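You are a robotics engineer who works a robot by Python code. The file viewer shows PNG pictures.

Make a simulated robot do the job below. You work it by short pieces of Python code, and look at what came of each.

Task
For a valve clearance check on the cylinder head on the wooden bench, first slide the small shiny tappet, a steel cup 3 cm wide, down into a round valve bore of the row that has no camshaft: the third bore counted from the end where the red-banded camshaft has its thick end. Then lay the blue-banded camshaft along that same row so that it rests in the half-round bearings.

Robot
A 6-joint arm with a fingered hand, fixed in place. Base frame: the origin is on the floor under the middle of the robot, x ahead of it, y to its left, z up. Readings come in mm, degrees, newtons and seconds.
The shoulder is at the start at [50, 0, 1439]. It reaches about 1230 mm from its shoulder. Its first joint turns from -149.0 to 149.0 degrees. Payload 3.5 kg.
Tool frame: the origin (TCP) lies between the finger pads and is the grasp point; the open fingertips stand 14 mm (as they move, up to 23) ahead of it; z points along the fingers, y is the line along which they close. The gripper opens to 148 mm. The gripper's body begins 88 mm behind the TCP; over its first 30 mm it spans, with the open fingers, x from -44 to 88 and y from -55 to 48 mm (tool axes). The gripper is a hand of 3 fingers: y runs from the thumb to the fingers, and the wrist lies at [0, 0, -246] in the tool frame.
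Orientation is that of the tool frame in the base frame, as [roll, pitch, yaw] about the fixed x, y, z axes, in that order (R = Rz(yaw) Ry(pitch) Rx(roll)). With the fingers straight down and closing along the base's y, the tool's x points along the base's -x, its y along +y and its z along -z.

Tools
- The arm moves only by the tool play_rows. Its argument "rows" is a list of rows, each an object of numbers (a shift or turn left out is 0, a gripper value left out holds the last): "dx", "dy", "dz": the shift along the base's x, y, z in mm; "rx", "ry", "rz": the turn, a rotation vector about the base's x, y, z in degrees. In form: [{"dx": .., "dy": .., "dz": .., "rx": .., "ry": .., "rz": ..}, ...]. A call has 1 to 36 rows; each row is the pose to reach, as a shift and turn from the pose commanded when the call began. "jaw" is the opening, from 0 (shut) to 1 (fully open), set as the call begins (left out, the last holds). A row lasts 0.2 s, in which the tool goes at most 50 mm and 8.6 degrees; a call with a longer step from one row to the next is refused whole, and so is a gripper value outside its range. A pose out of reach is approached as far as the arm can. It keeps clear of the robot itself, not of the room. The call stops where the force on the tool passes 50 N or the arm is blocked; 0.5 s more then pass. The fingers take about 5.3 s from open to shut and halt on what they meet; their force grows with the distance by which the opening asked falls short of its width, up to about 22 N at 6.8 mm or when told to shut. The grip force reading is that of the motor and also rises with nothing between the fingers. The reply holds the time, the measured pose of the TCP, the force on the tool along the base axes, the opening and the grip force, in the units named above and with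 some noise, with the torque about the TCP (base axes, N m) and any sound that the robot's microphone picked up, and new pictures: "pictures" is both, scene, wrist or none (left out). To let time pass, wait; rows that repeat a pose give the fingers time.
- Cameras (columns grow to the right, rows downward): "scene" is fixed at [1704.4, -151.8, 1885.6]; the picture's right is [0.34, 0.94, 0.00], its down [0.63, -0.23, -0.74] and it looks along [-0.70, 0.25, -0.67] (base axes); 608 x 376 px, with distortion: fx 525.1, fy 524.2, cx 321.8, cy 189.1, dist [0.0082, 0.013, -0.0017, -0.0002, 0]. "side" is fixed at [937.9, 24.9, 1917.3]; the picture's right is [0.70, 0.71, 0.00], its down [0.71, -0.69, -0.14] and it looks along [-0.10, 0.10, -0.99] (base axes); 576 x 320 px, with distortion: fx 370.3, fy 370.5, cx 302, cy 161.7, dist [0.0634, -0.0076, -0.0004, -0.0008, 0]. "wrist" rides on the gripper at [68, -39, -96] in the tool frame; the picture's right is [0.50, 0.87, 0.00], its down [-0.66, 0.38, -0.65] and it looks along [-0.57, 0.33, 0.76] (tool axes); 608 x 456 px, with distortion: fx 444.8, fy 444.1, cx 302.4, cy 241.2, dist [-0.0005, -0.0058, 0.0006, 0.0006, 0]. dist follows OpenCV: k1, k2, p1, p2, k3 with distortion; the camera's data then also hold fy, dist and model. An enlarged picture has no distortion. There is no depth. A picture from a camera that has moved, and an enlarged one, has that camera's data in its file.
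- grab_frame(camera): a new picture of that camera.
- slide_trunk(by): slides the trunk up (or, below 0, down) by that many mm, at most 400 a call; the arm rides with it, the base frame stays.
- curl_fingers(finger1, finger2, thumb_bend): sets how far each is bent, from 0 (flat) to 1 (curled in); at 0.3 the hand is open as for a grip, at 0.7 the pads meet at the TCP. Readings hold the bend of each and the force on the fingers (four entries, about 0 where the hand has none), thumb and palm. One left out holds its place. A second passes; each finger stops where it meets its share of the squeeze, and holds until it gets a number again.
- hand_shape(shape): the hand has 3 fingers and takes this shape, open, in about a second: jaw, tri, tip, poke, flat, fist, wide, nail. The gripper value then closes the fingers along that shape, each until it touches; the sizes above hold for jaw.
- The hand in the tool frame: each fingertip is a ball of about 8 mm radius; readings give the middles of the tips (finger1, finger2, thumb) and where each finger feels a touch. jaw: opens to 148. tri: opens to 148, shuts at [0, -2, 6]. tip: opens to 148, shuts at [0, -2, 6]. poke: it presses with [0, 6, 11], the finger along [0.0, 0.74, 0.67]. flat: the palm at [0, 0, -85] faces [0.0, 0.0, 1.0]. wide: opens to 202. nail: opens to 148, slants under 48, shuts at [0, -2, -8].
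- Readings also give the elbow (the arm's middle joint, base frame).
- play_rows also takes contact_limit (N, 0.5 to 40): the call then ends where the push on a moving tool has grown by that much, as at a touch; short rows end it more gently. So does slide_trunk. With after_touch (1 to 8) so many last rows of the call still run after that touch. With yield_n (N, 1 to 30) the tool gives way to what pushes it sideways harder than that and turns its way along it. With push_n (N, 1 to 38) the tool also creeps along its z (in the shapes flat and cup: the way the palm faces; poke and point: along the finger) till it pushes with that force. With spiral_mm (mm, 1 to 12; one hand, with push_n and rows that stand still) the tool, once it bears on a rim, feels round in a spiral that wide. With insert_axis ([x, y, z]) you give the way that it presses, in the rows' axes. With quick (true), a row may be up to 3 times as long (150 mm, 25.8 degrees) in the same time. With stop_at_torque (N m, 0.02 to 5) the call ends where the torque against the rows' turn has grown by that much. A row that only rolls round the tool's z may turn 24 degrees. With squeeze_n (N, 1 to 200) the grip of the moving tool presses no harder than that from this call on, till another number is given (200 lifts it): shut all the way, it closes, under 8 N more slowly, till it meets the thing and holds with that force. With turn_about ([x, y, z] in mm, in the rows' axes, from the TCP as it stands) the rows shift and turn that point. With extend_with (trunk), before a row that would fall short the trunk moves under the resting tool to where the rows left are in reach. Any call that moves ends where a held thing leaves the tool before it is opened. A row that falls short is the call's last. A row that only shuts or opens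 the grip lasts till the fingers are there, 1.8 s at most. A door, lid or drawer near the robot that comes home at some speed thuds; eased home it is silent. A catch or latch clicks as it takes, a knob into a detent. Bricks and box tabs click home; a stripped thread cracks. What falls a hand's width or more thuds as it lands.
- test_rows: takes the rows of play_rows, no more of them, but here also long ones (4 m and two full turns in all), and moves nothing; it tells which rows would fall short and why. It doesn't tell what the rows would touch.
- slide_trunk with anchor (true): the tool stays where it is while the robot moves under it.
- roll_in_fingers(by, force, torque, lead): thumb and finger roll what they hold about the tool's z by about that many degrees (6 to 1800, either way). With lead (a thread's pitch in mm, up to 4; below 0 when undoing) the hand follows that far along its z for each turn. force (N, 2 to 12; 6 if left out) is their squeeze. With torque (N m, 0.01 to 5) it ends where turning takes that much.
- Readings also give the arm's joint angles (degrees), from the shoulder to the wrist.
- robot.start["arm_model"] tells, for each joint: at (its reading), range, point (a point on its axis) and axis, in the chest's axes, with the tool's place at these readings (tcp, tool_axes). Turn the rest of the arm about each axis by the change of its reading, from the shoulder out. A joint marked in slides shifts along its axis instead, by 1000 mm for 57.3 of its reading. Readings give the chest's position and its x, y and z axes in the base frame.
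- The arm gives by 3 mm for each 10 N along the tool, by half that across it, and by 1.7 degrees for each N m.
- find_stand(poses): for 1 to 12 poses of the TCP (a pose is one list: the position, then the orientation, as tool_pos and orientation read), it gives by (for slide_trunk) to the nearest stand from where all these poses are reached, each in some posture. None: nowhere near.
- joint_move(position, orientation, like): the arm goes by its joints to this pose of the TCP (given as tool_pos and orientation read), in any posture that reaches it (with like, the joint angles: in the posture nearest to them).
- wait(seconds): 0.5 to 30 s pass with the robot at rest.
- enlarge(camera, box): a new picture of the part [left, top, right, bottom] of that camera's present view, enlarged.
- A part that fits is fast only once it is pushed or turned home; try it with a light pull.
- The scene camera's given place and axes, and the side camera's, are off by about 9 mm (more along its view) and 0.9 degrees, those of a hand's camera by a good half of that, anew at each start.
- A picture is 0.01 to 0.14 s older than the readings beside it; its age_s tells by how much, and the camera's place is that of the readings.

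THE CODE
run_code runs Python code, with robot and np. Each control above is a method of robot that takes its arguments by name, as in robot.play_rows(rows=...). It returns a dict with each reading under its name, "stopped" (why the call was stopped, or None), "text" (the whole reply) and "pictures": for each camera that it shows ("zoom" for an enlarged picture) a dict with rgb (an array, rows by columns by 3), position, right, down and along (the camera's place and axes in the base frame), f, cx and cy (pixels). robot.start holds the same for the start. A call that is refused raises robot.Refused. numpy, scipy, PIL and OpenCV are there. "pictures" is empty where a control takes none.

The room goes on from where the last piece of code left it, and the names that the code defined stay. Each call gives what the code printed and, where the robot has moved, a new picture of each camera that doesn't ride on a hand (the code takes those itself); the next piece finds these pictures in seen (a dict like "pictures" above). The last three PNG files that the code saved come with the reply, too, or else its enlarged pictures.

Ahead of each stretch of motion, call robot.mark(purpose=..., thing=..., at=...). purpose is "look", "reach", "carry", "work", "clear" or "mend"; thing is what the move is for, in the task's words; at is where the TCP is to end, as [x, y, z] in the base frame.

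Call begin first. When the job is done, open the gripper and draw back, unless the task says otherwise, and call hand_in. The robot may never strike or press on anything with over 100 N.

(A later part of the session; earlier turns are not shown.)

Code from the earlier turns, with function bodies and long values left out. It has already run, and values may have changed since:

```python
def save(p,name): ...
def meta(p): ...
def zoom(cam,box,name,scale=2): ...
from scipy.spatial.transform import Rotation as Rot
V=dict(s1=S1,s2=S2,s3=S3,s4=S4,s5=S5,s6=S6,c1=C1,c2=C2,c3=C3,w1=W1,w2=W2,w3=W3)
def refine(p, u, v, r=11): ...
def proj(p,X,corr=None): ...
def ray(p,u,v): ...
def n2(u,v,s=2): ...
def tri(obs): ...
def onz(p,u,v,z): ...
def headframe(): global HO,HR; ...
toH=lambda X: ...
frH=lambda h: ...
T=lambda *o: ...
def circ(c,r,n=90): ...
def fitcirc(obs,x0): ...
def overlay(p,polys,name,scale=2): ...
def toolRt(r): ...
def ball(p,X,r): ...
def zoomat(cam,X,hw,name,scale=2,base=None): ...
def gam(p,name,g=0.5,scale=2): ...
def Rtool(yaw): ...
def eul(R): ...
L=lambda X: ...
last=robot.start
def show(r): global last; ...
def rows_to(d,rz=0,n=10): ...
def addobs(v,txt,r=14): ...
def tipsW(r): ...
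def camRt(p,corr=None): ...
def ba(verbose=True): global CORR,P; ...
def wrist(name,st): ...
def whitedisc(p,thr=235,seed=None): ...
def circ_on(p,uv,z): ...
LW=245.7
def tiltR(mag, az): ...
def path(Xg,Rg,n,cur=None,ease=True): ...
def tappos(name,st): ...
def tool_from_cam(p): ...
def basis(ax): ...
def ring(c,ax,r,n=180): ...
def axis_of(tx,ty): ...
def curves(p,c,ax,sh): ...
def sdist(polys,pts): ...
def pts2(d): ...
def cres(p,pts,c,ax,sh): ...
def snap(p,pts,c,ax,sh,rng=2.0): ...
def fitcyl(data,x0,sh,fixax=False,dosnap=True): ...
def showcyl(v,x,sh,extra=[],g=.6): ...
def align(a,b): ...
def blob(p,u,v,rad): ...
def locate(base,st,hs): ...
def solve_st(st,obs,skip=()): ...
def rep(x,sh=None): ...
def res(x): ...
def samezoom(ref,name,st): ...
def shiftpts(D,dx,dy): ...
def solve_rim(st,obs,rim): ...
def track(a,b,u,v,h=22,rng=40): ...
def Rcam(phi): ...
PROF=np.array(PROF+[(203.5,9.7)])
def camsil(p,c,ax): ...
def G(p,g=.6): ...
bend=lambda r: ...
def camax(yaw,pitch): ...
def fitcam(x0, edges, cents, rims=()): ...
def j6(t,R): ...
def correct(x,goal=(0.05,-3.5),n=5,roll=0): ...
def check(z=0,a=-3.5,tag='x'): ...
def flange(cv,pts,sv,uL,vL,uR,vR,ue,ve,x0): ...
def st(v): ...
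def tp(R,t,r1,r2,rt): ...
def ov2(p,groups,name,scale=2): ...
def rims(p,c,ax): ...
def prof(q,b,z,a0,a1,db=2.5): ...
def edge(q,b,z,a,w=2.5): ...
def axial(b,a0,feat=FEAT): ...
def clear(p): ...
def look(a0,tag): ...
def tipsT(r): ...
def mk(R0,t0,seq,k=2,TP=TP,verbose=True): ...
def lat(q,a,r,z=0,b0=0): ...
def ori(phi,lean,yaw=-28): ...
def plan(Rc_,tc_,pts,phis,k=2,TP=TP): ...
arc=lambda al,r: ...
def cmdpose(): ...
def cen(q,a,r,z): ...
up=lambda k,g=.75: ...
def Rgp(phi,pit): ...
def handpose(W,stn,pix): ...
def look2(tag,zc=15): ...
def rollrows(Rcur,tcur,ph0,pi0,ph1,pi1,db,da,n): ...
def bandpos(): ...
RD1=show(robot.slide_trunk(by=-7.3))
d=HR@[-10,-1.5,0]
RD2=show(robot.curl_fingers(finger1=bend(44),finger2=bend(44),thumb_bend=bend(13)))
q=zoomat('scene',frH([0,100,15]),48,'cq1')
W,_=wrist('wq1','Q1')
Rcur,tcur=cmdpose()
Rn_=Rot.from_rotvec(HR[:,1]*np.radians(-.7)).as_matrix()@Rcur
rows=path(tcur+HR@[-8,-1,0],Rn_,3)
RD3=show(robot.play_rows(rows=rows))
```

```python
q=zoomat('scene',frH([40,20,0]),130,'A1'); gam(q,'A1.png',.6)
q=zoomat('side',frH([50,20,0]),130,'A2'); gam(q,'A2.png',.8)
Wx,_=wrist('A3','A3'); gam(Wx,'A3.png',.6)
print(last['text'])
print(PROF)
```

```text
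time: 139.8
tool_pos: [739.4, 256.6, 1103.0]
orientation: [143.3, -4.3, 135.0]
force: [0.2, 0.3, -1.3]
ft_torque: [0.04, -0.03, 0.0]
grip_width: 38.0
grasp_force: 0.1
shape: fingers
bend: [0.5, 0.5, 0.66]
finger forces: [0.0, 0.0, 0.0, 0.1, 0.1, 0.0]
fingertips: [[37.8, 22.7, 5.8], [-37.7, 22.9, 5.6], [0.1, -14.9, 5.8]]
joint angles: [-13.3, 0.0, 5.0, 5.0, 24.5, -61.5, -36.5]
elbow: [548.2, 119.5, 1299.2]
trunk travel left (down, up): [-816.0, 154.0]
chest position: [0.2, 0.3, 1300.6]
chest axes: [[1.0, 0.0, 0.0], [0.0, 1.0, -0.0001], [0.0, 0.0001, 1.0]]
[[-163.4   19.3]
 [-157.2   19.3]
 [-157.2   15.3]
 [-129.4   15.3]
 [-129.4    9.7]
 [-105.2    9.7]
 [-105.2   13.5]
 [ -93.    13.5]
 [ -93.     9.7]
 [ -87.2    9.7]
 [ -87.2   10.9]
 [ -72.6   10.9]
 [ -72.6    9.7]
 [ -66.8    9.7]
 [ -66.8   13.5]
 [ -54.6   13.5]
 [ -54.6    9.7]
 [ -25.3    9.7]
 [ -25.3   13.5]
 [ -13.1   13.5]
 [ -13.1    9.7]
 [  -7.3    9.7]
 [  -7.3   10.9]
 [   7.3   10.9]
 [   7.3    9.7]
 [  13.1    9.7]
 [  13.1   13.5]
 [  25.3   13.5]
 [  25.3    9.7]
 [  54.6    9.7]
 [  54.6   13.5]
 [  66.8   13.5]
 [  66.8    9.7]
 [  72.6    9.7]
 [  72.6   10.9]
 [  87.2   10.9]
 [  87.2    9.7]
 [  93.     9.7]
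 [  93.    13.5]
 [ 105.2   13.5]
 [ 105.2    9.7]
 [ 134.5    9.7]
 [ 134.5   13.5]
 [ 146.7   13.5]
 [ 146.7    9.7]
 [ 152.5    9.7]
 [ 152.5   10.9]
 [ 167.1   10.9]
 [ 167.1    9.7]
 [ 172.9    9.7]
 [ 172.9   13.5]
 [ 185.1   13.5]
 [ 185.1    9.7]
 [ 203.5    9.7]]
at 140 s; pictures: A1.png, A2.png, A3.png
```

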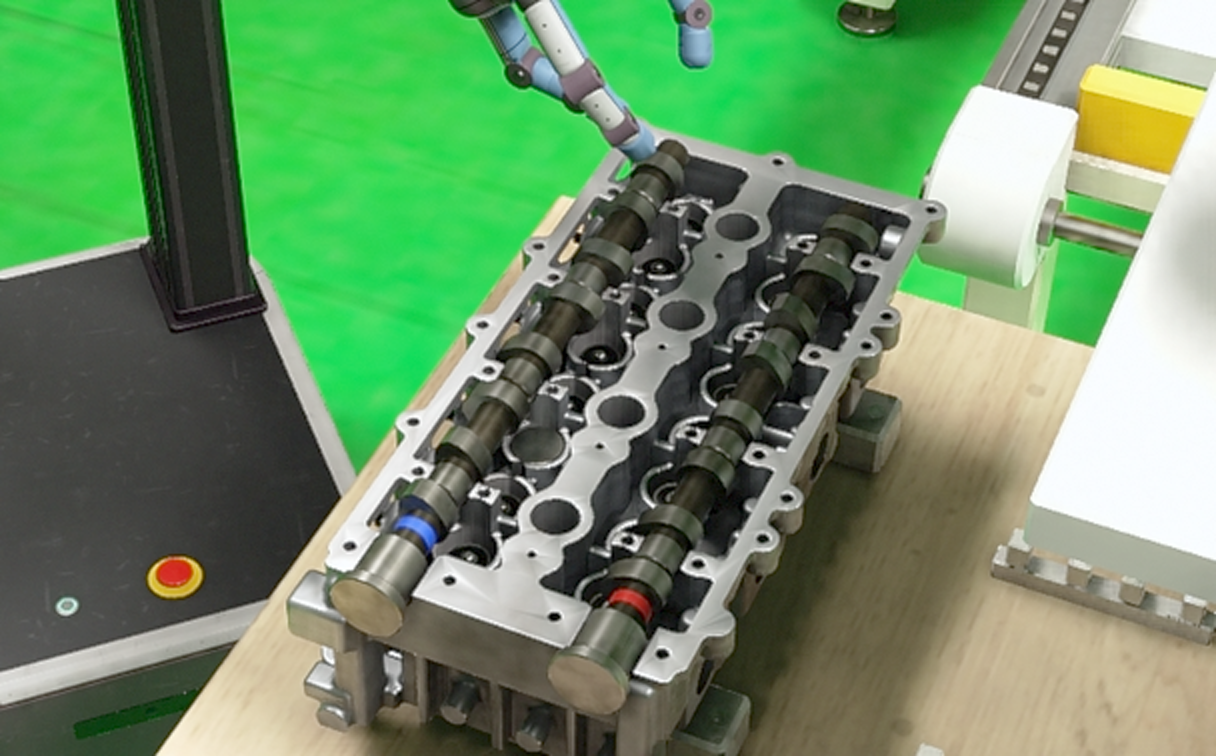

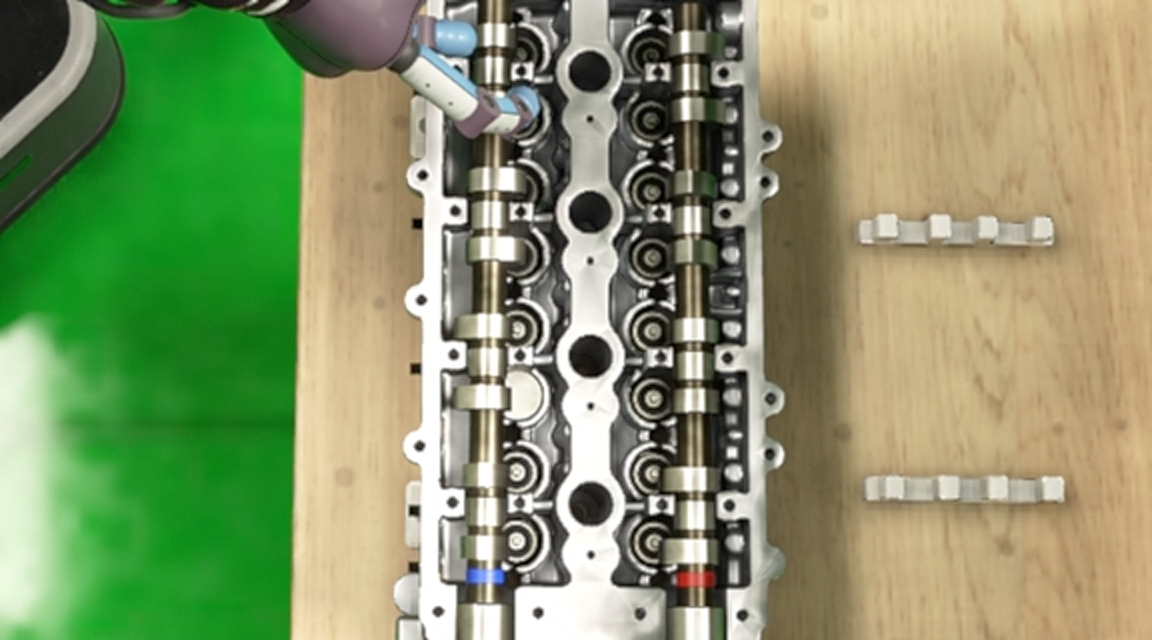

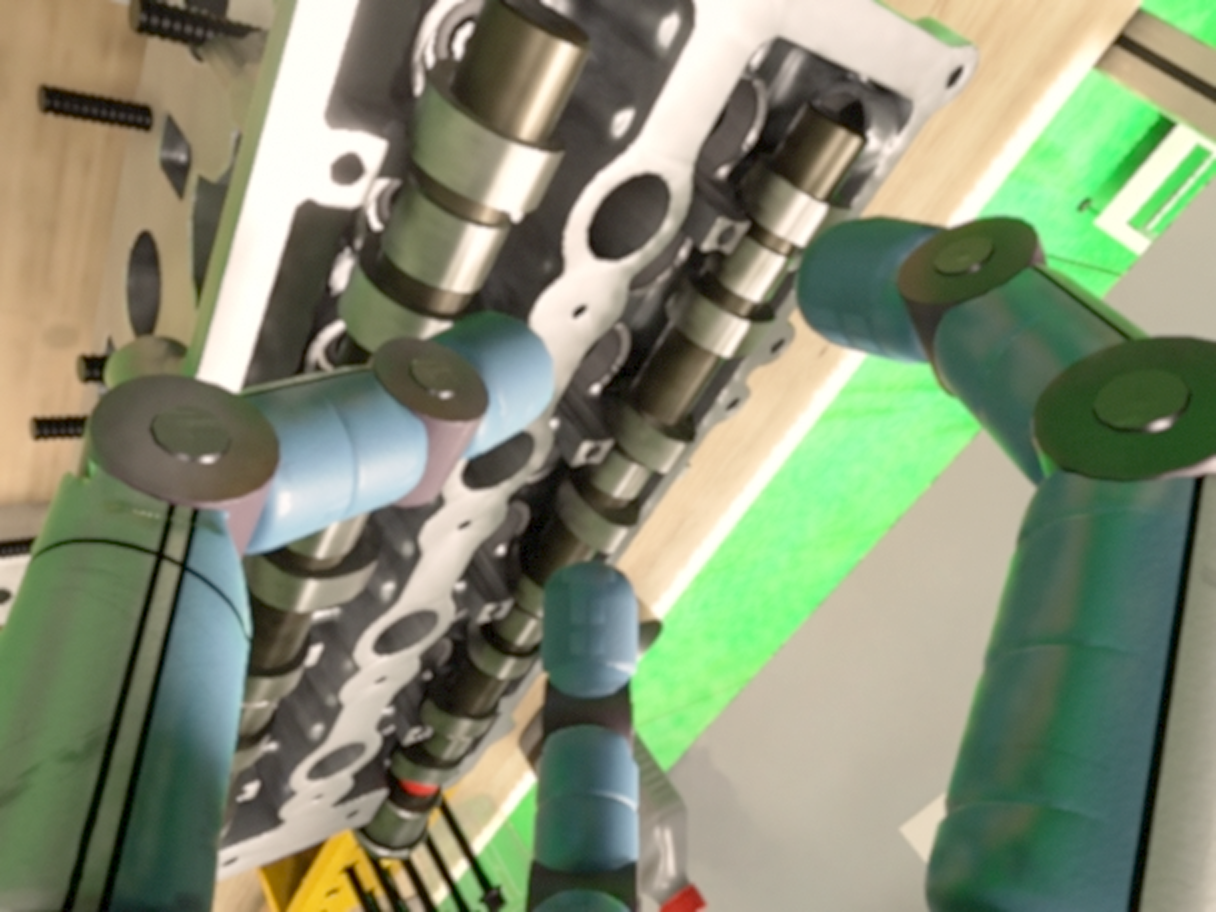

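```python
Rcur,tcur=cmdpose(); print(np.round(toH(tcur),1), 'wrist z',toH(tcur-LW*Rcur[:,2]))
def clear2(p,J4=(2.5,6.5),a0=-4.1):
    b,a,z=p; s_=np.arange(-163.4,203,.5); rr=np.interp(s_,PROF[:,0]+np.arange(len(PROF))*1e-6,PROF[:,1]); rr=np.where((rr>13)&(rr<14),17,rr)
    f=(s_+150)/310; cb=J4[0]*f; cz=-.8+(J4[1]+.8)*f
    rad=np.hypot(b-cb,z-cz); return np.min(np.hypot(np.maximum(rad-rr,0),a-(s_+a0)))-8
def pathc(Rcur,tcur,Xg,Rg,n,lead=1.0):
    rv=Rot.from_matrix(Rg@Rcur.T).as_rotvec(); out=[]; poses=[]
    for k in range(1,n+1):
        s=k/n; s=s*s*(3-2*s); u=1-(1-s)**lead
        Rk=Rot.from_rotvec(rv*s).as_matrix()@Rcur; d=np.r_[(np.asarray(Xg)[:2]-tcur[:2])*u,LW*(Rk[2,2]-Rcur[2,2])]; g=np.degrees(rv*s)
        out.append(dict(dx=float(d[0]),dy=float(d[1]),dz=float(d[2]),rx=float(g[0]),ry=float(g[1]),rz=float(g[2]))); poses.append((Rk,tcur+d))
    return out,poses
rows,poses=pathc(Rcur,tcur,frH([5.0,154.3,0]),Rgp(24,3),16,2.2)
for k,(Rk,X) in enumerate(poses):
    rt=min(42,15+14*max(0,.2*(k+1)-.3)); T=tipsT(42.); T[2,1]=-rt
    tp=[toH(X+Rk@x) for x in T]; print(k,np.round(toH(X),1),np.round(tp,0).tolist(),np.round([clear2(p) for p in tp],1))
print(robot.test_rows(rows=rows)['text'][:200])
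look(-4.9,'p0')
```

```text
[ -8.9 156.3  70.8] wrist z [-155.46  140.53  267.35]
0 [ -8.6 156.2  69. ] [[12.0, 192.0, 79.0], [12.0, 119.0, 74.0], [-17.0, 157.0, 55.0]] [48.9 44.6 29.4]
1 [ -7.6 156.1  64.3] [[13.0, 192.0, 74.0], [13.0, 119.0, 68.0], [-18.0, 157.0, 50.0]] [43.8 39.6 25.2]
2 [ -6.2 155.9  57.4] [[15.0, 192.0, 66.0], [15.0, 119.0, 60.0], [-20.0, 157.0, 42.0]] [36.3 32.4 19.7]
3 [ -4.6 155.7  49.3] [[17.0, 192.0, 56.0], [17.0, 119.0, 51.0], [-21.0, 157.0, 34.0]] [27.8 24.3 14.8]
4 [ -2.8 155.4  41. ] [[19.0, 191.0, 46.0], [19.0, 119.0, 41.0], [-23.0, 157.0, 26.0]] [19.4 16.6 11.7]
5 [ -1.  155.2  33.5] [[21.0, 191.0, 37.0], [21.0, 119.0, 31.0], [-26.0, 156.0, 20.0]] [12.5 10.7 10.9]
6 [  0.6 154.9  27.5] [[22.0, 191.0, 29.0], [22.0, 119.0, 24.0], [-28.0, 156.0, 15.0]] [ 7.9  7.3 11.7]
7 [  2.  154.7  23.7] [[24.0, 191.0, 22.0], [23.0, 119.0, 18.0], [-30.0, 155.0, 14.0]] [ 5.5  5.9 13.1]
8 [  3.1 154.6  22.2] [[24.0, 191.0, 19.0], [24.0, 119.0, 14.0], [-33.0, 155.0, 16.0]] [ 4.6  5.5 15.2]
9 [  3.9 154.5  23. ] [[24.0, 191.0, 17.0], [24.0, 119.0, 13.0], [-35.0, 155.0, 20.0]] [ 4.4  5.4 18.2]
10 [  4.4 154.4  25.8] [[24.0, 191.0, 18.0], [24.0, 119.0, 14.0], [-38.0, 154.0, 27.0]] [ 4.5  5.4 22.5]
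11 [  4.8 154.3  29.9] [[24.0, 191.0, 21.0], [24.0, 119.0, 17.0], [-37.0, 154.0, 35.0]] [ 5.   5.7 26. ]
12 [  4.9 154.3  34.6] [[23.0, 191.0, 24.0], [23.0, 119.0, 20.0], [-37.0, 154.0, 42.0]] [ 6.1  6.4 30. ]
13 [  5.  154.3  38.9] [[22.0, 191.0, 28.0], [22.0, 119.0, 24.0], [-36.0, 154.0, 49.0]] [ 7.4  7.4 34. ]
14 [  5.  154.3  42. ] [[22.0, 191.0, 30.0], [22.0, 119.0, 26.0], [-36.0, 154.0, 53.0]] [ 8.6  8.3 37. ]
15 [  5.  154.3  43.2] [[22.0, 191.0, 31.0], [22.0, 119.0, 27.0], [-36.0, 154.0, 55.0]] [ 9.1  8.8 38.2]
every row is in reach
fingertips at the last pose, as now bent (base frame): [[738.0, 304.0, 1064.0], [792.0, 251.0, 1061.0], [742.0, 253.0, 1077.0]]
at 140 s; pictures: scene, side, wp0.png, cp0.png, sp0.png
```

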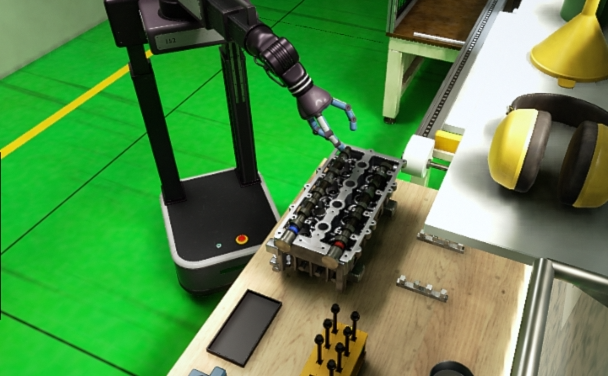

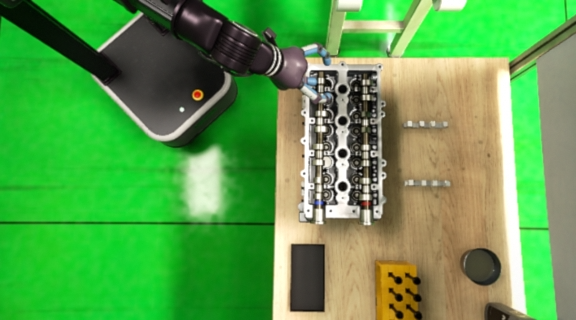

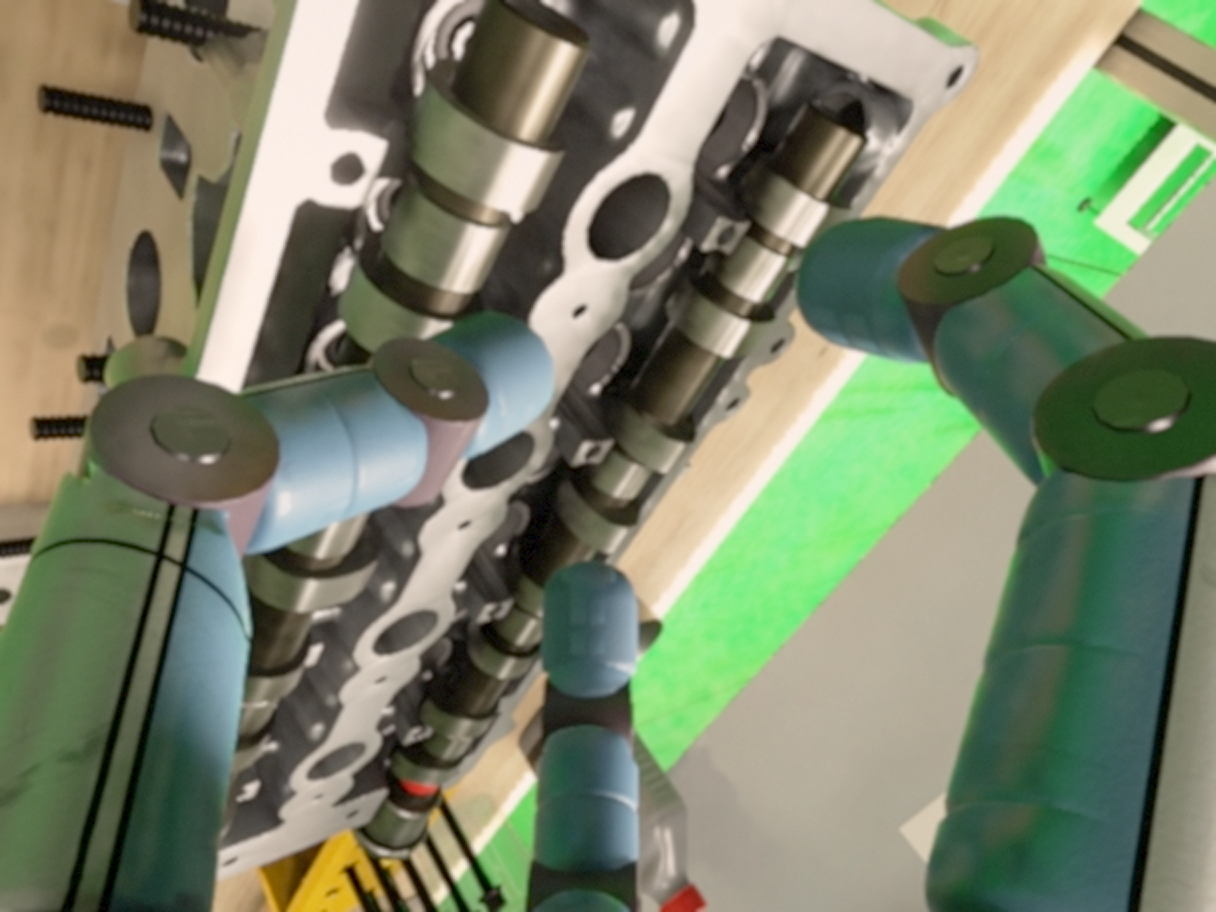

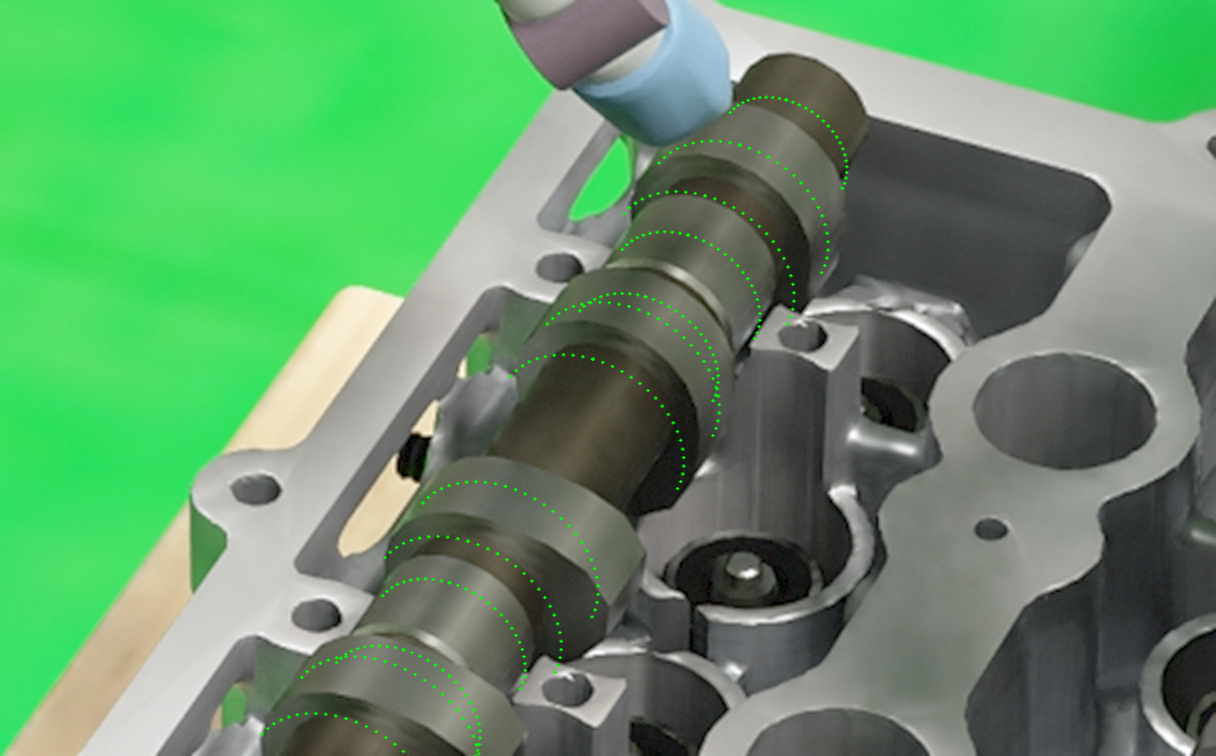

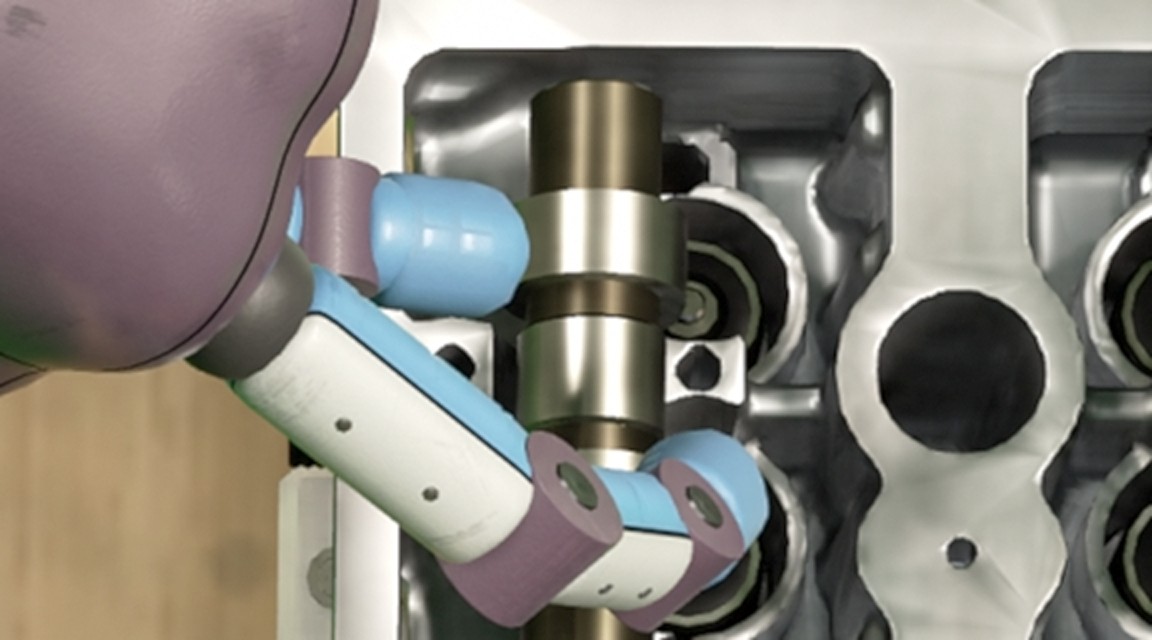

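```python
robot.mark(purpose='mend',thing='blue-banded camshaft',at=[float(x) for x in frH([5,154.3,11.5])])
last=robot.play_rows(rows=rows,jaw=(2*42-16)/148); print(last['stopped']); st(last)
if not last['stopped']:
    last=robot.slide_trunk(by=-31,contact_limit=6); print(last['stopped']); st(last)
print(last['text'])
look(-4.9,'p1')
```

```text
None
[  5.4 154.   42.9] F [ 0.6  0.2 -0.1] T [-0.02 -0.02 -0.02] 
 [[ 22.7 190.8  30.2]
 [ 22.6 118.5  27.3]
 [-35.4 153.7  54.5]]
None
[  5.1 156.3  10.8] F [-0.   0.4  0.7] T [-0.01  0.02  0.03] 
 [[ 22.4 193.   -1.9]
 [ 22.3 120.8  -4.8]
 [-35.7 156.   22.5]]
time: 145.9
tool_pos: [751.6, 265.5, 1044.9]
orientation: [-156.1, -2.7, 135.0]
force: [-0.3, 0.3, 0.7]
ft_torque: [-0.02, 0.01, 0.03]
grip_width: 67.4
grasp_force: 0.2
shape: tri
bend: [0.52, 0.52, 0.52]
finger forces: [0.0, 0.0, 0.0, 0.0, 0.0, 0.0]
fingertips: [[36.1, 21.7, 6.2], [-36.2, 21.3, 5.8], [0.3, -42.0, 5.8]]
joint angles: [-22.8, 0.0, 11.6, 11.6, -7.1, -113.1, -24.3]
elbow: [738.2, 288.4, 1269.7]
trunk travel left (down, up): [-785.0, 185.0]
chest position: [-0.3, -0.5, 1270.5]
chest axes: [[1.0, 0.0, 0.0], [0.0, 1.0, -0.0001], [0.0, 0.0001, 1.0]]
at 146 s; pictures: scene, side, wp1.png, cp1.png, sp1.png
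```

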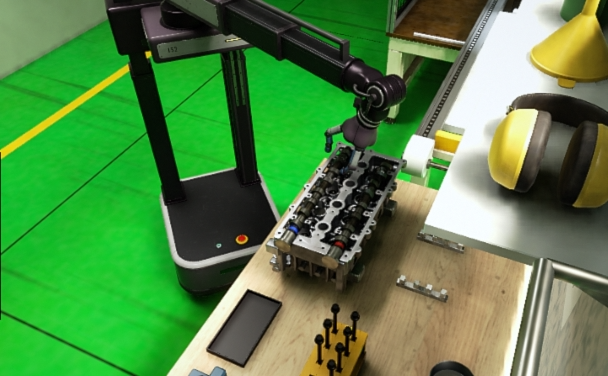

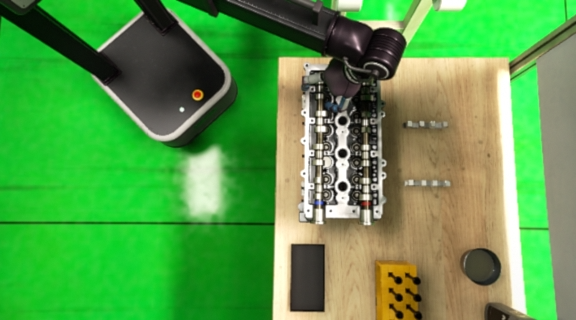

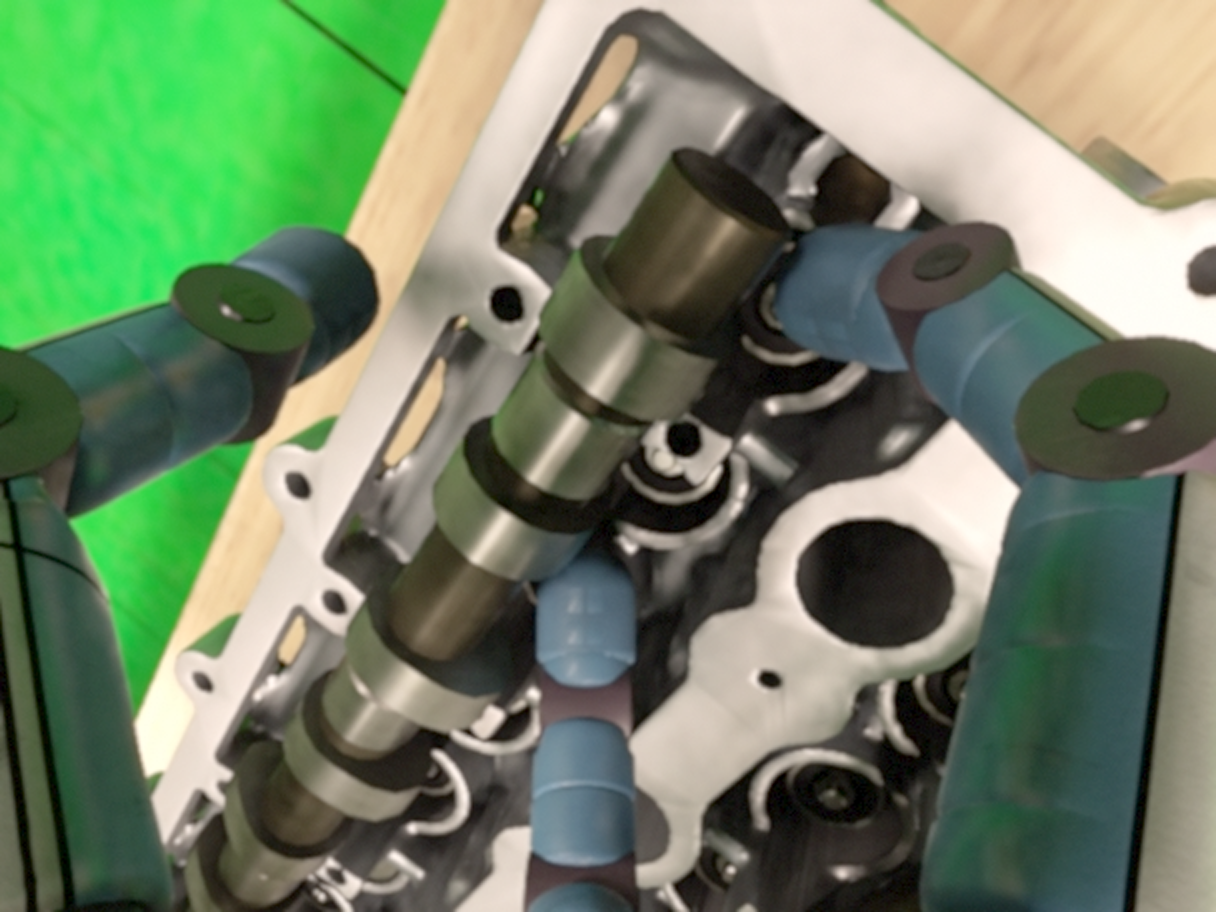

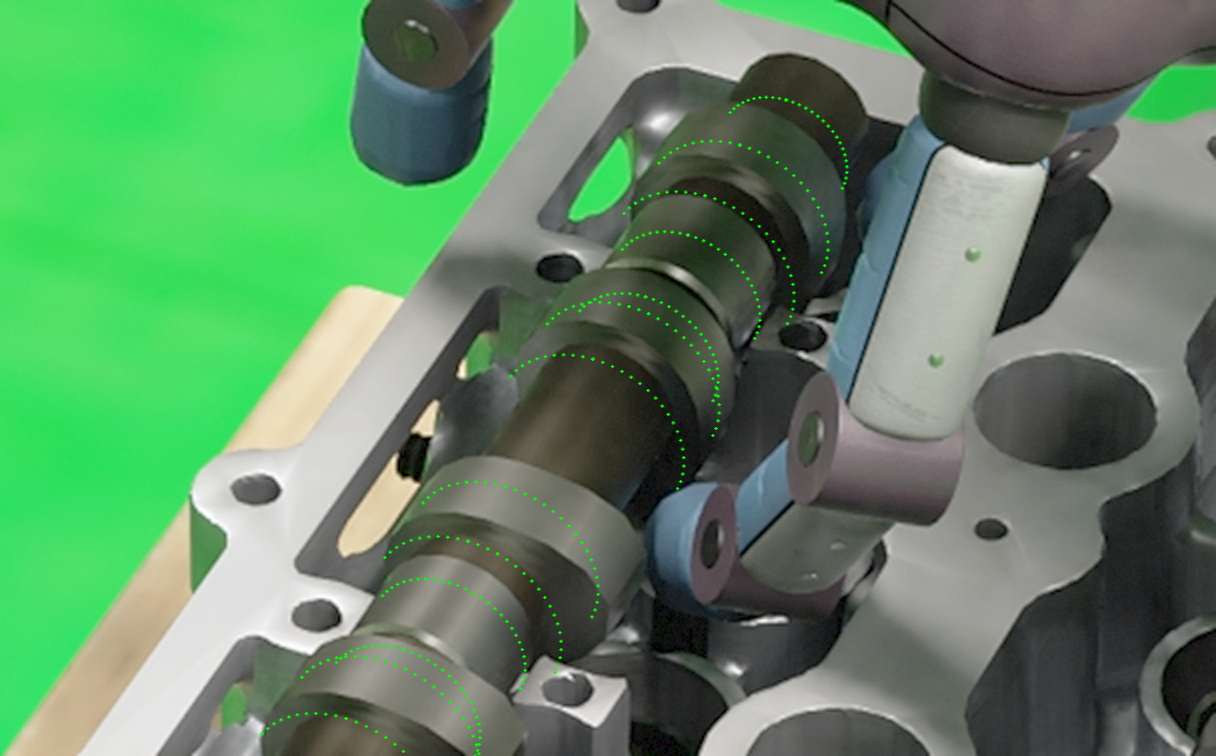

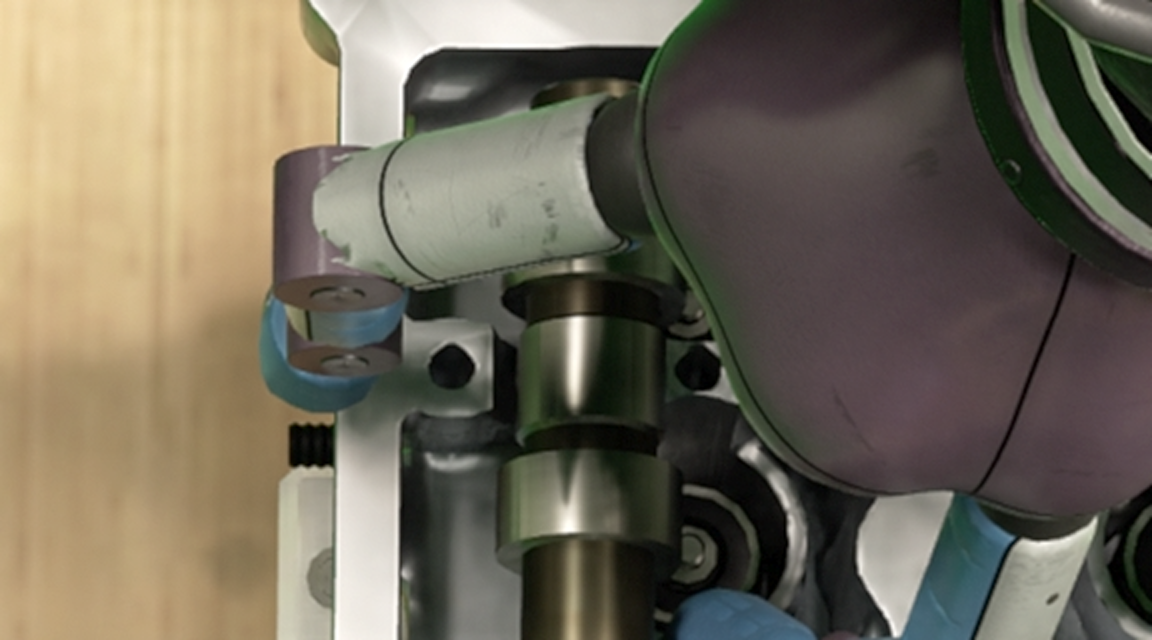

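```python
last=robot.curl_fingers(finger1=bend(28),finger2=bend(27),thumb_bend=bend(8)); print(last['stopped'],last['finger forces'],last['fingertips']); st(last)
ff=last['finger forces']
if ff[4]>8 and min(ff[0],ff[1])>2:
    robot.mark(purpose='mend',thing='blue-banded camshaft',at=[float(x) for x in frH([5,154.3,38])])
    last=robot.slide_trunk(by=27,contact_limit=20); print(last['stopped'],last['finger forces'],last['fingertips']); st(last)
print(last['text'])
look(-4.9,'p2'); print(bandpos())
```

```text
None [7.6, 4.5, 0.0, 0.0, 11.8, 0.0] [[21.7, 15.7, 6.7], [-22.3, 17.7, 7.3], [-0.5, -17.0, 10.6]]
[  5.  156.   10.8] F [1.2 0.2 0.2] T [-0.06  0.07 -0.08] 
 [[ 16.6 178.3  -0.7]
 [ 18.2 134.4  -4.1]
 [-14.9 155.6   8. ]]
None [9.3, 8.1, 0.0, 0.0, 13.8, 0.1] [[29.0, 19.8, 6.9], [-22.8, 22.8, 7.4], [-0.3, -11.7, 7.9]]
[  4.6 154.5  38.4] F [-1.1 -2.9 -5.7] T [ 0.11  0.01 -0.01] 
 [[ 19.8 184.2  25.5]
 [ 22.5 132.6  21.3]
 [ -9.3 154.3  35.9]]
time: 149.4
tool_pos: [752.5, 263.9, 1072.5]
orientation: [-156.0, -2.8, 135.1]
force: [1.3, -2.8, -5.7]
ft_torque: [0.07, 0.09, -0.01]
grip_width: 27.1
grasp_force: 15.9
shape: fingers
bend: [0.55, 0.57, 0.7]
finger forces: [9.3, 8.1, 0.0, 0.0, 13.8, 0.1]
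fingertips: [[29.0, 19.8, 6.9], [-22.8, 22.8, 7.4], [-0.3, -11.7, 7.9]]
touch: [[27.8, 15.4, 7.2], [-23.2, 18.0, 9.0], [0.0, -5.9, 8.6]]
joint angles: [-22.7, 0.0, 11.6, 11.6, -7.0, -113.2, -24.4]
elbow: [738.4, 287.2, 1300.0]
trunk travel left (down, up): [-812.0, 158.0]
chest position: [0.2, 0.0, 1298.3]
chest axes: [[1.0, -0.0002, -0.0006], [0.0002, 1.0, -0.0001], [0.0006, 0.0001, 1.0]]
[ 2.73 -0.42]
at 149 s; pictures: scene, side, wp2.png, cp2.png, sp2.png
```

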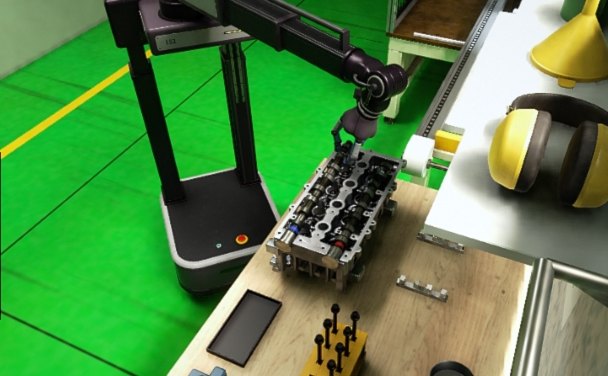

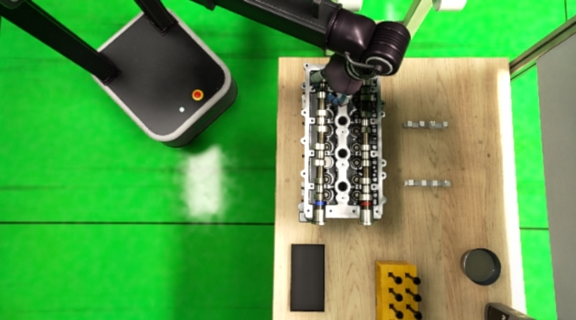

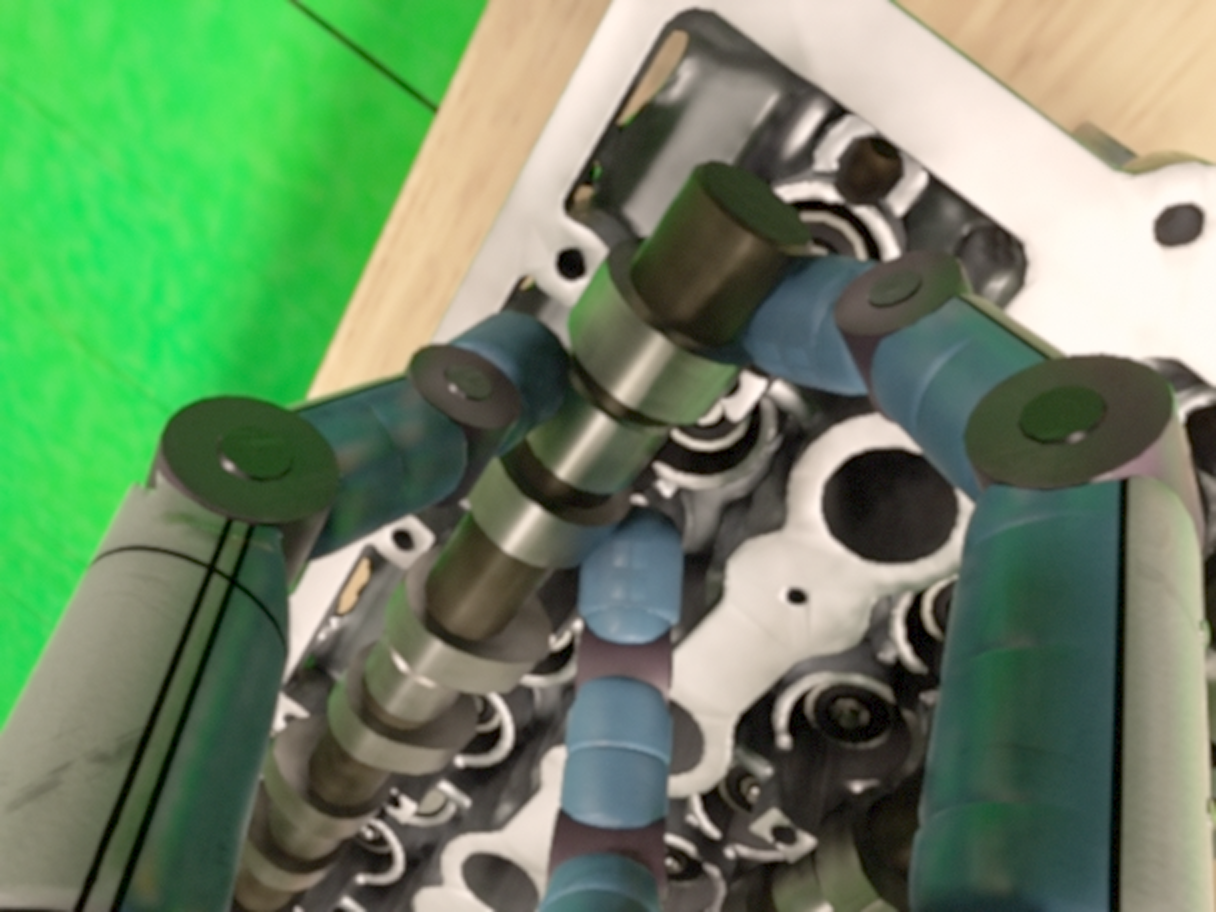

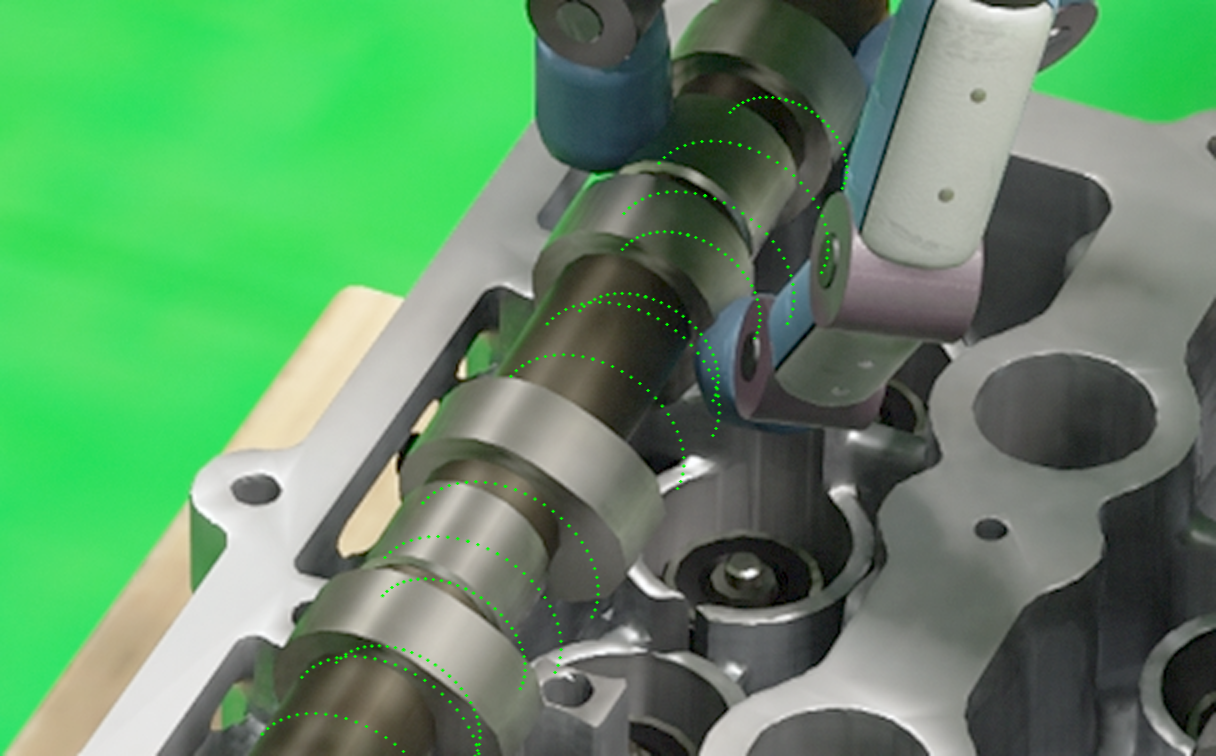

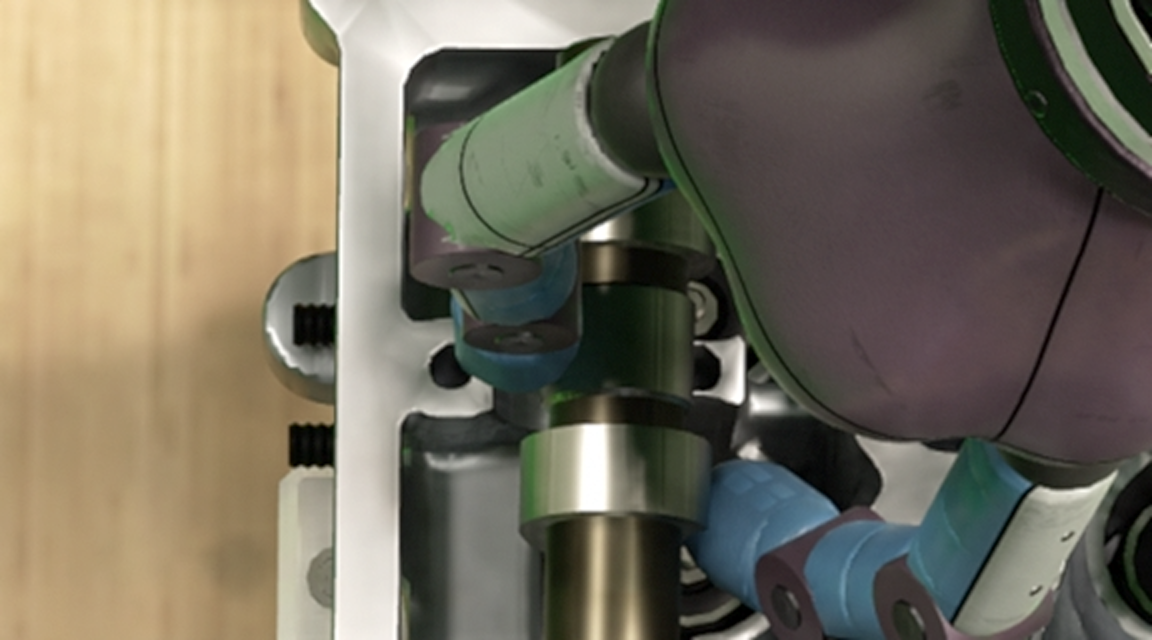

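```python
LOB=[(-105.2,-93,0),(-66.8,-54.6,0),(-25.3,-13.1,-90),(13.1,25.3,-90),(54.6,66.8,90),(93,105.2,90),(134.5,146.7,180),(172.9,185.1,180)]
def axisH(J4,a0):
    p0=np.array([0,-150+a0,-.8]); d=np.array([J4[0],0,J4[1]+.8]); d[1]=np.sqrt(309.8**2-d[0]**2-d[2]**2); d/=309.8
    return p0+150*d,d
def lobepts(J4,a0,roll,idx,faces=(0,),n=90):
    c,d=axisH(J4,a0); e1=np.array([-1.,0,0]); e1-=d*(e1@d); e1/=np.linalg.norm(e1); e2=np.cross(d,e1); e2*=np.sign(e2[2]); out=[]
    th=np.linspace(-180,180,n); r=np.interp(np.abs(th),[0,6,12,20,30,45,60,80,180],[21.8,21.6,21,19.8,18,15.6,14.1,13.5,13.5])
    for i in idx:
        for f in faces:
            t=np.radians(th+LOB[i][2]+roll); P_=c+LOB[i][f]*d+np.outer(r*np.cos(t),e1)+np.outer(r*np.sin(t),e2); out.append(np.array([frH(p) for p in P_]))
    return out
q=zoomat('scene',frH([5,70,15]),30,'r1')
ov2(G(q,.55),[((0,255,0),lobepts((6.9,26.5),-4.9,90,[4,5])),((255,0,0),lobepts((6.9,26.5),-4.9,70,[4,5]))],'r1.png')
q=V['cp1']; ov2(G(q,.55),[((0,255,0),lobepts((2.5,6.5),-4.9,90,[4,5])),((255,0,0),lobepts((2.5,6.5),-4.9,70,[4,5]))],'r2.png')
q=zoomat('scene',frH([2,-65,5]),34,'r3')
ov2(G(q,.55),[((0,255,0),lobepts((6.9,26.5),-4.9,90,[0,1,2])),((255,0,0),lobepts((6.9,26.5),-4.9,70,[0,1,2]))],'r3.png')
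```

```text
at 149 s; pictures: r1.png, r2.png, r3.png
```

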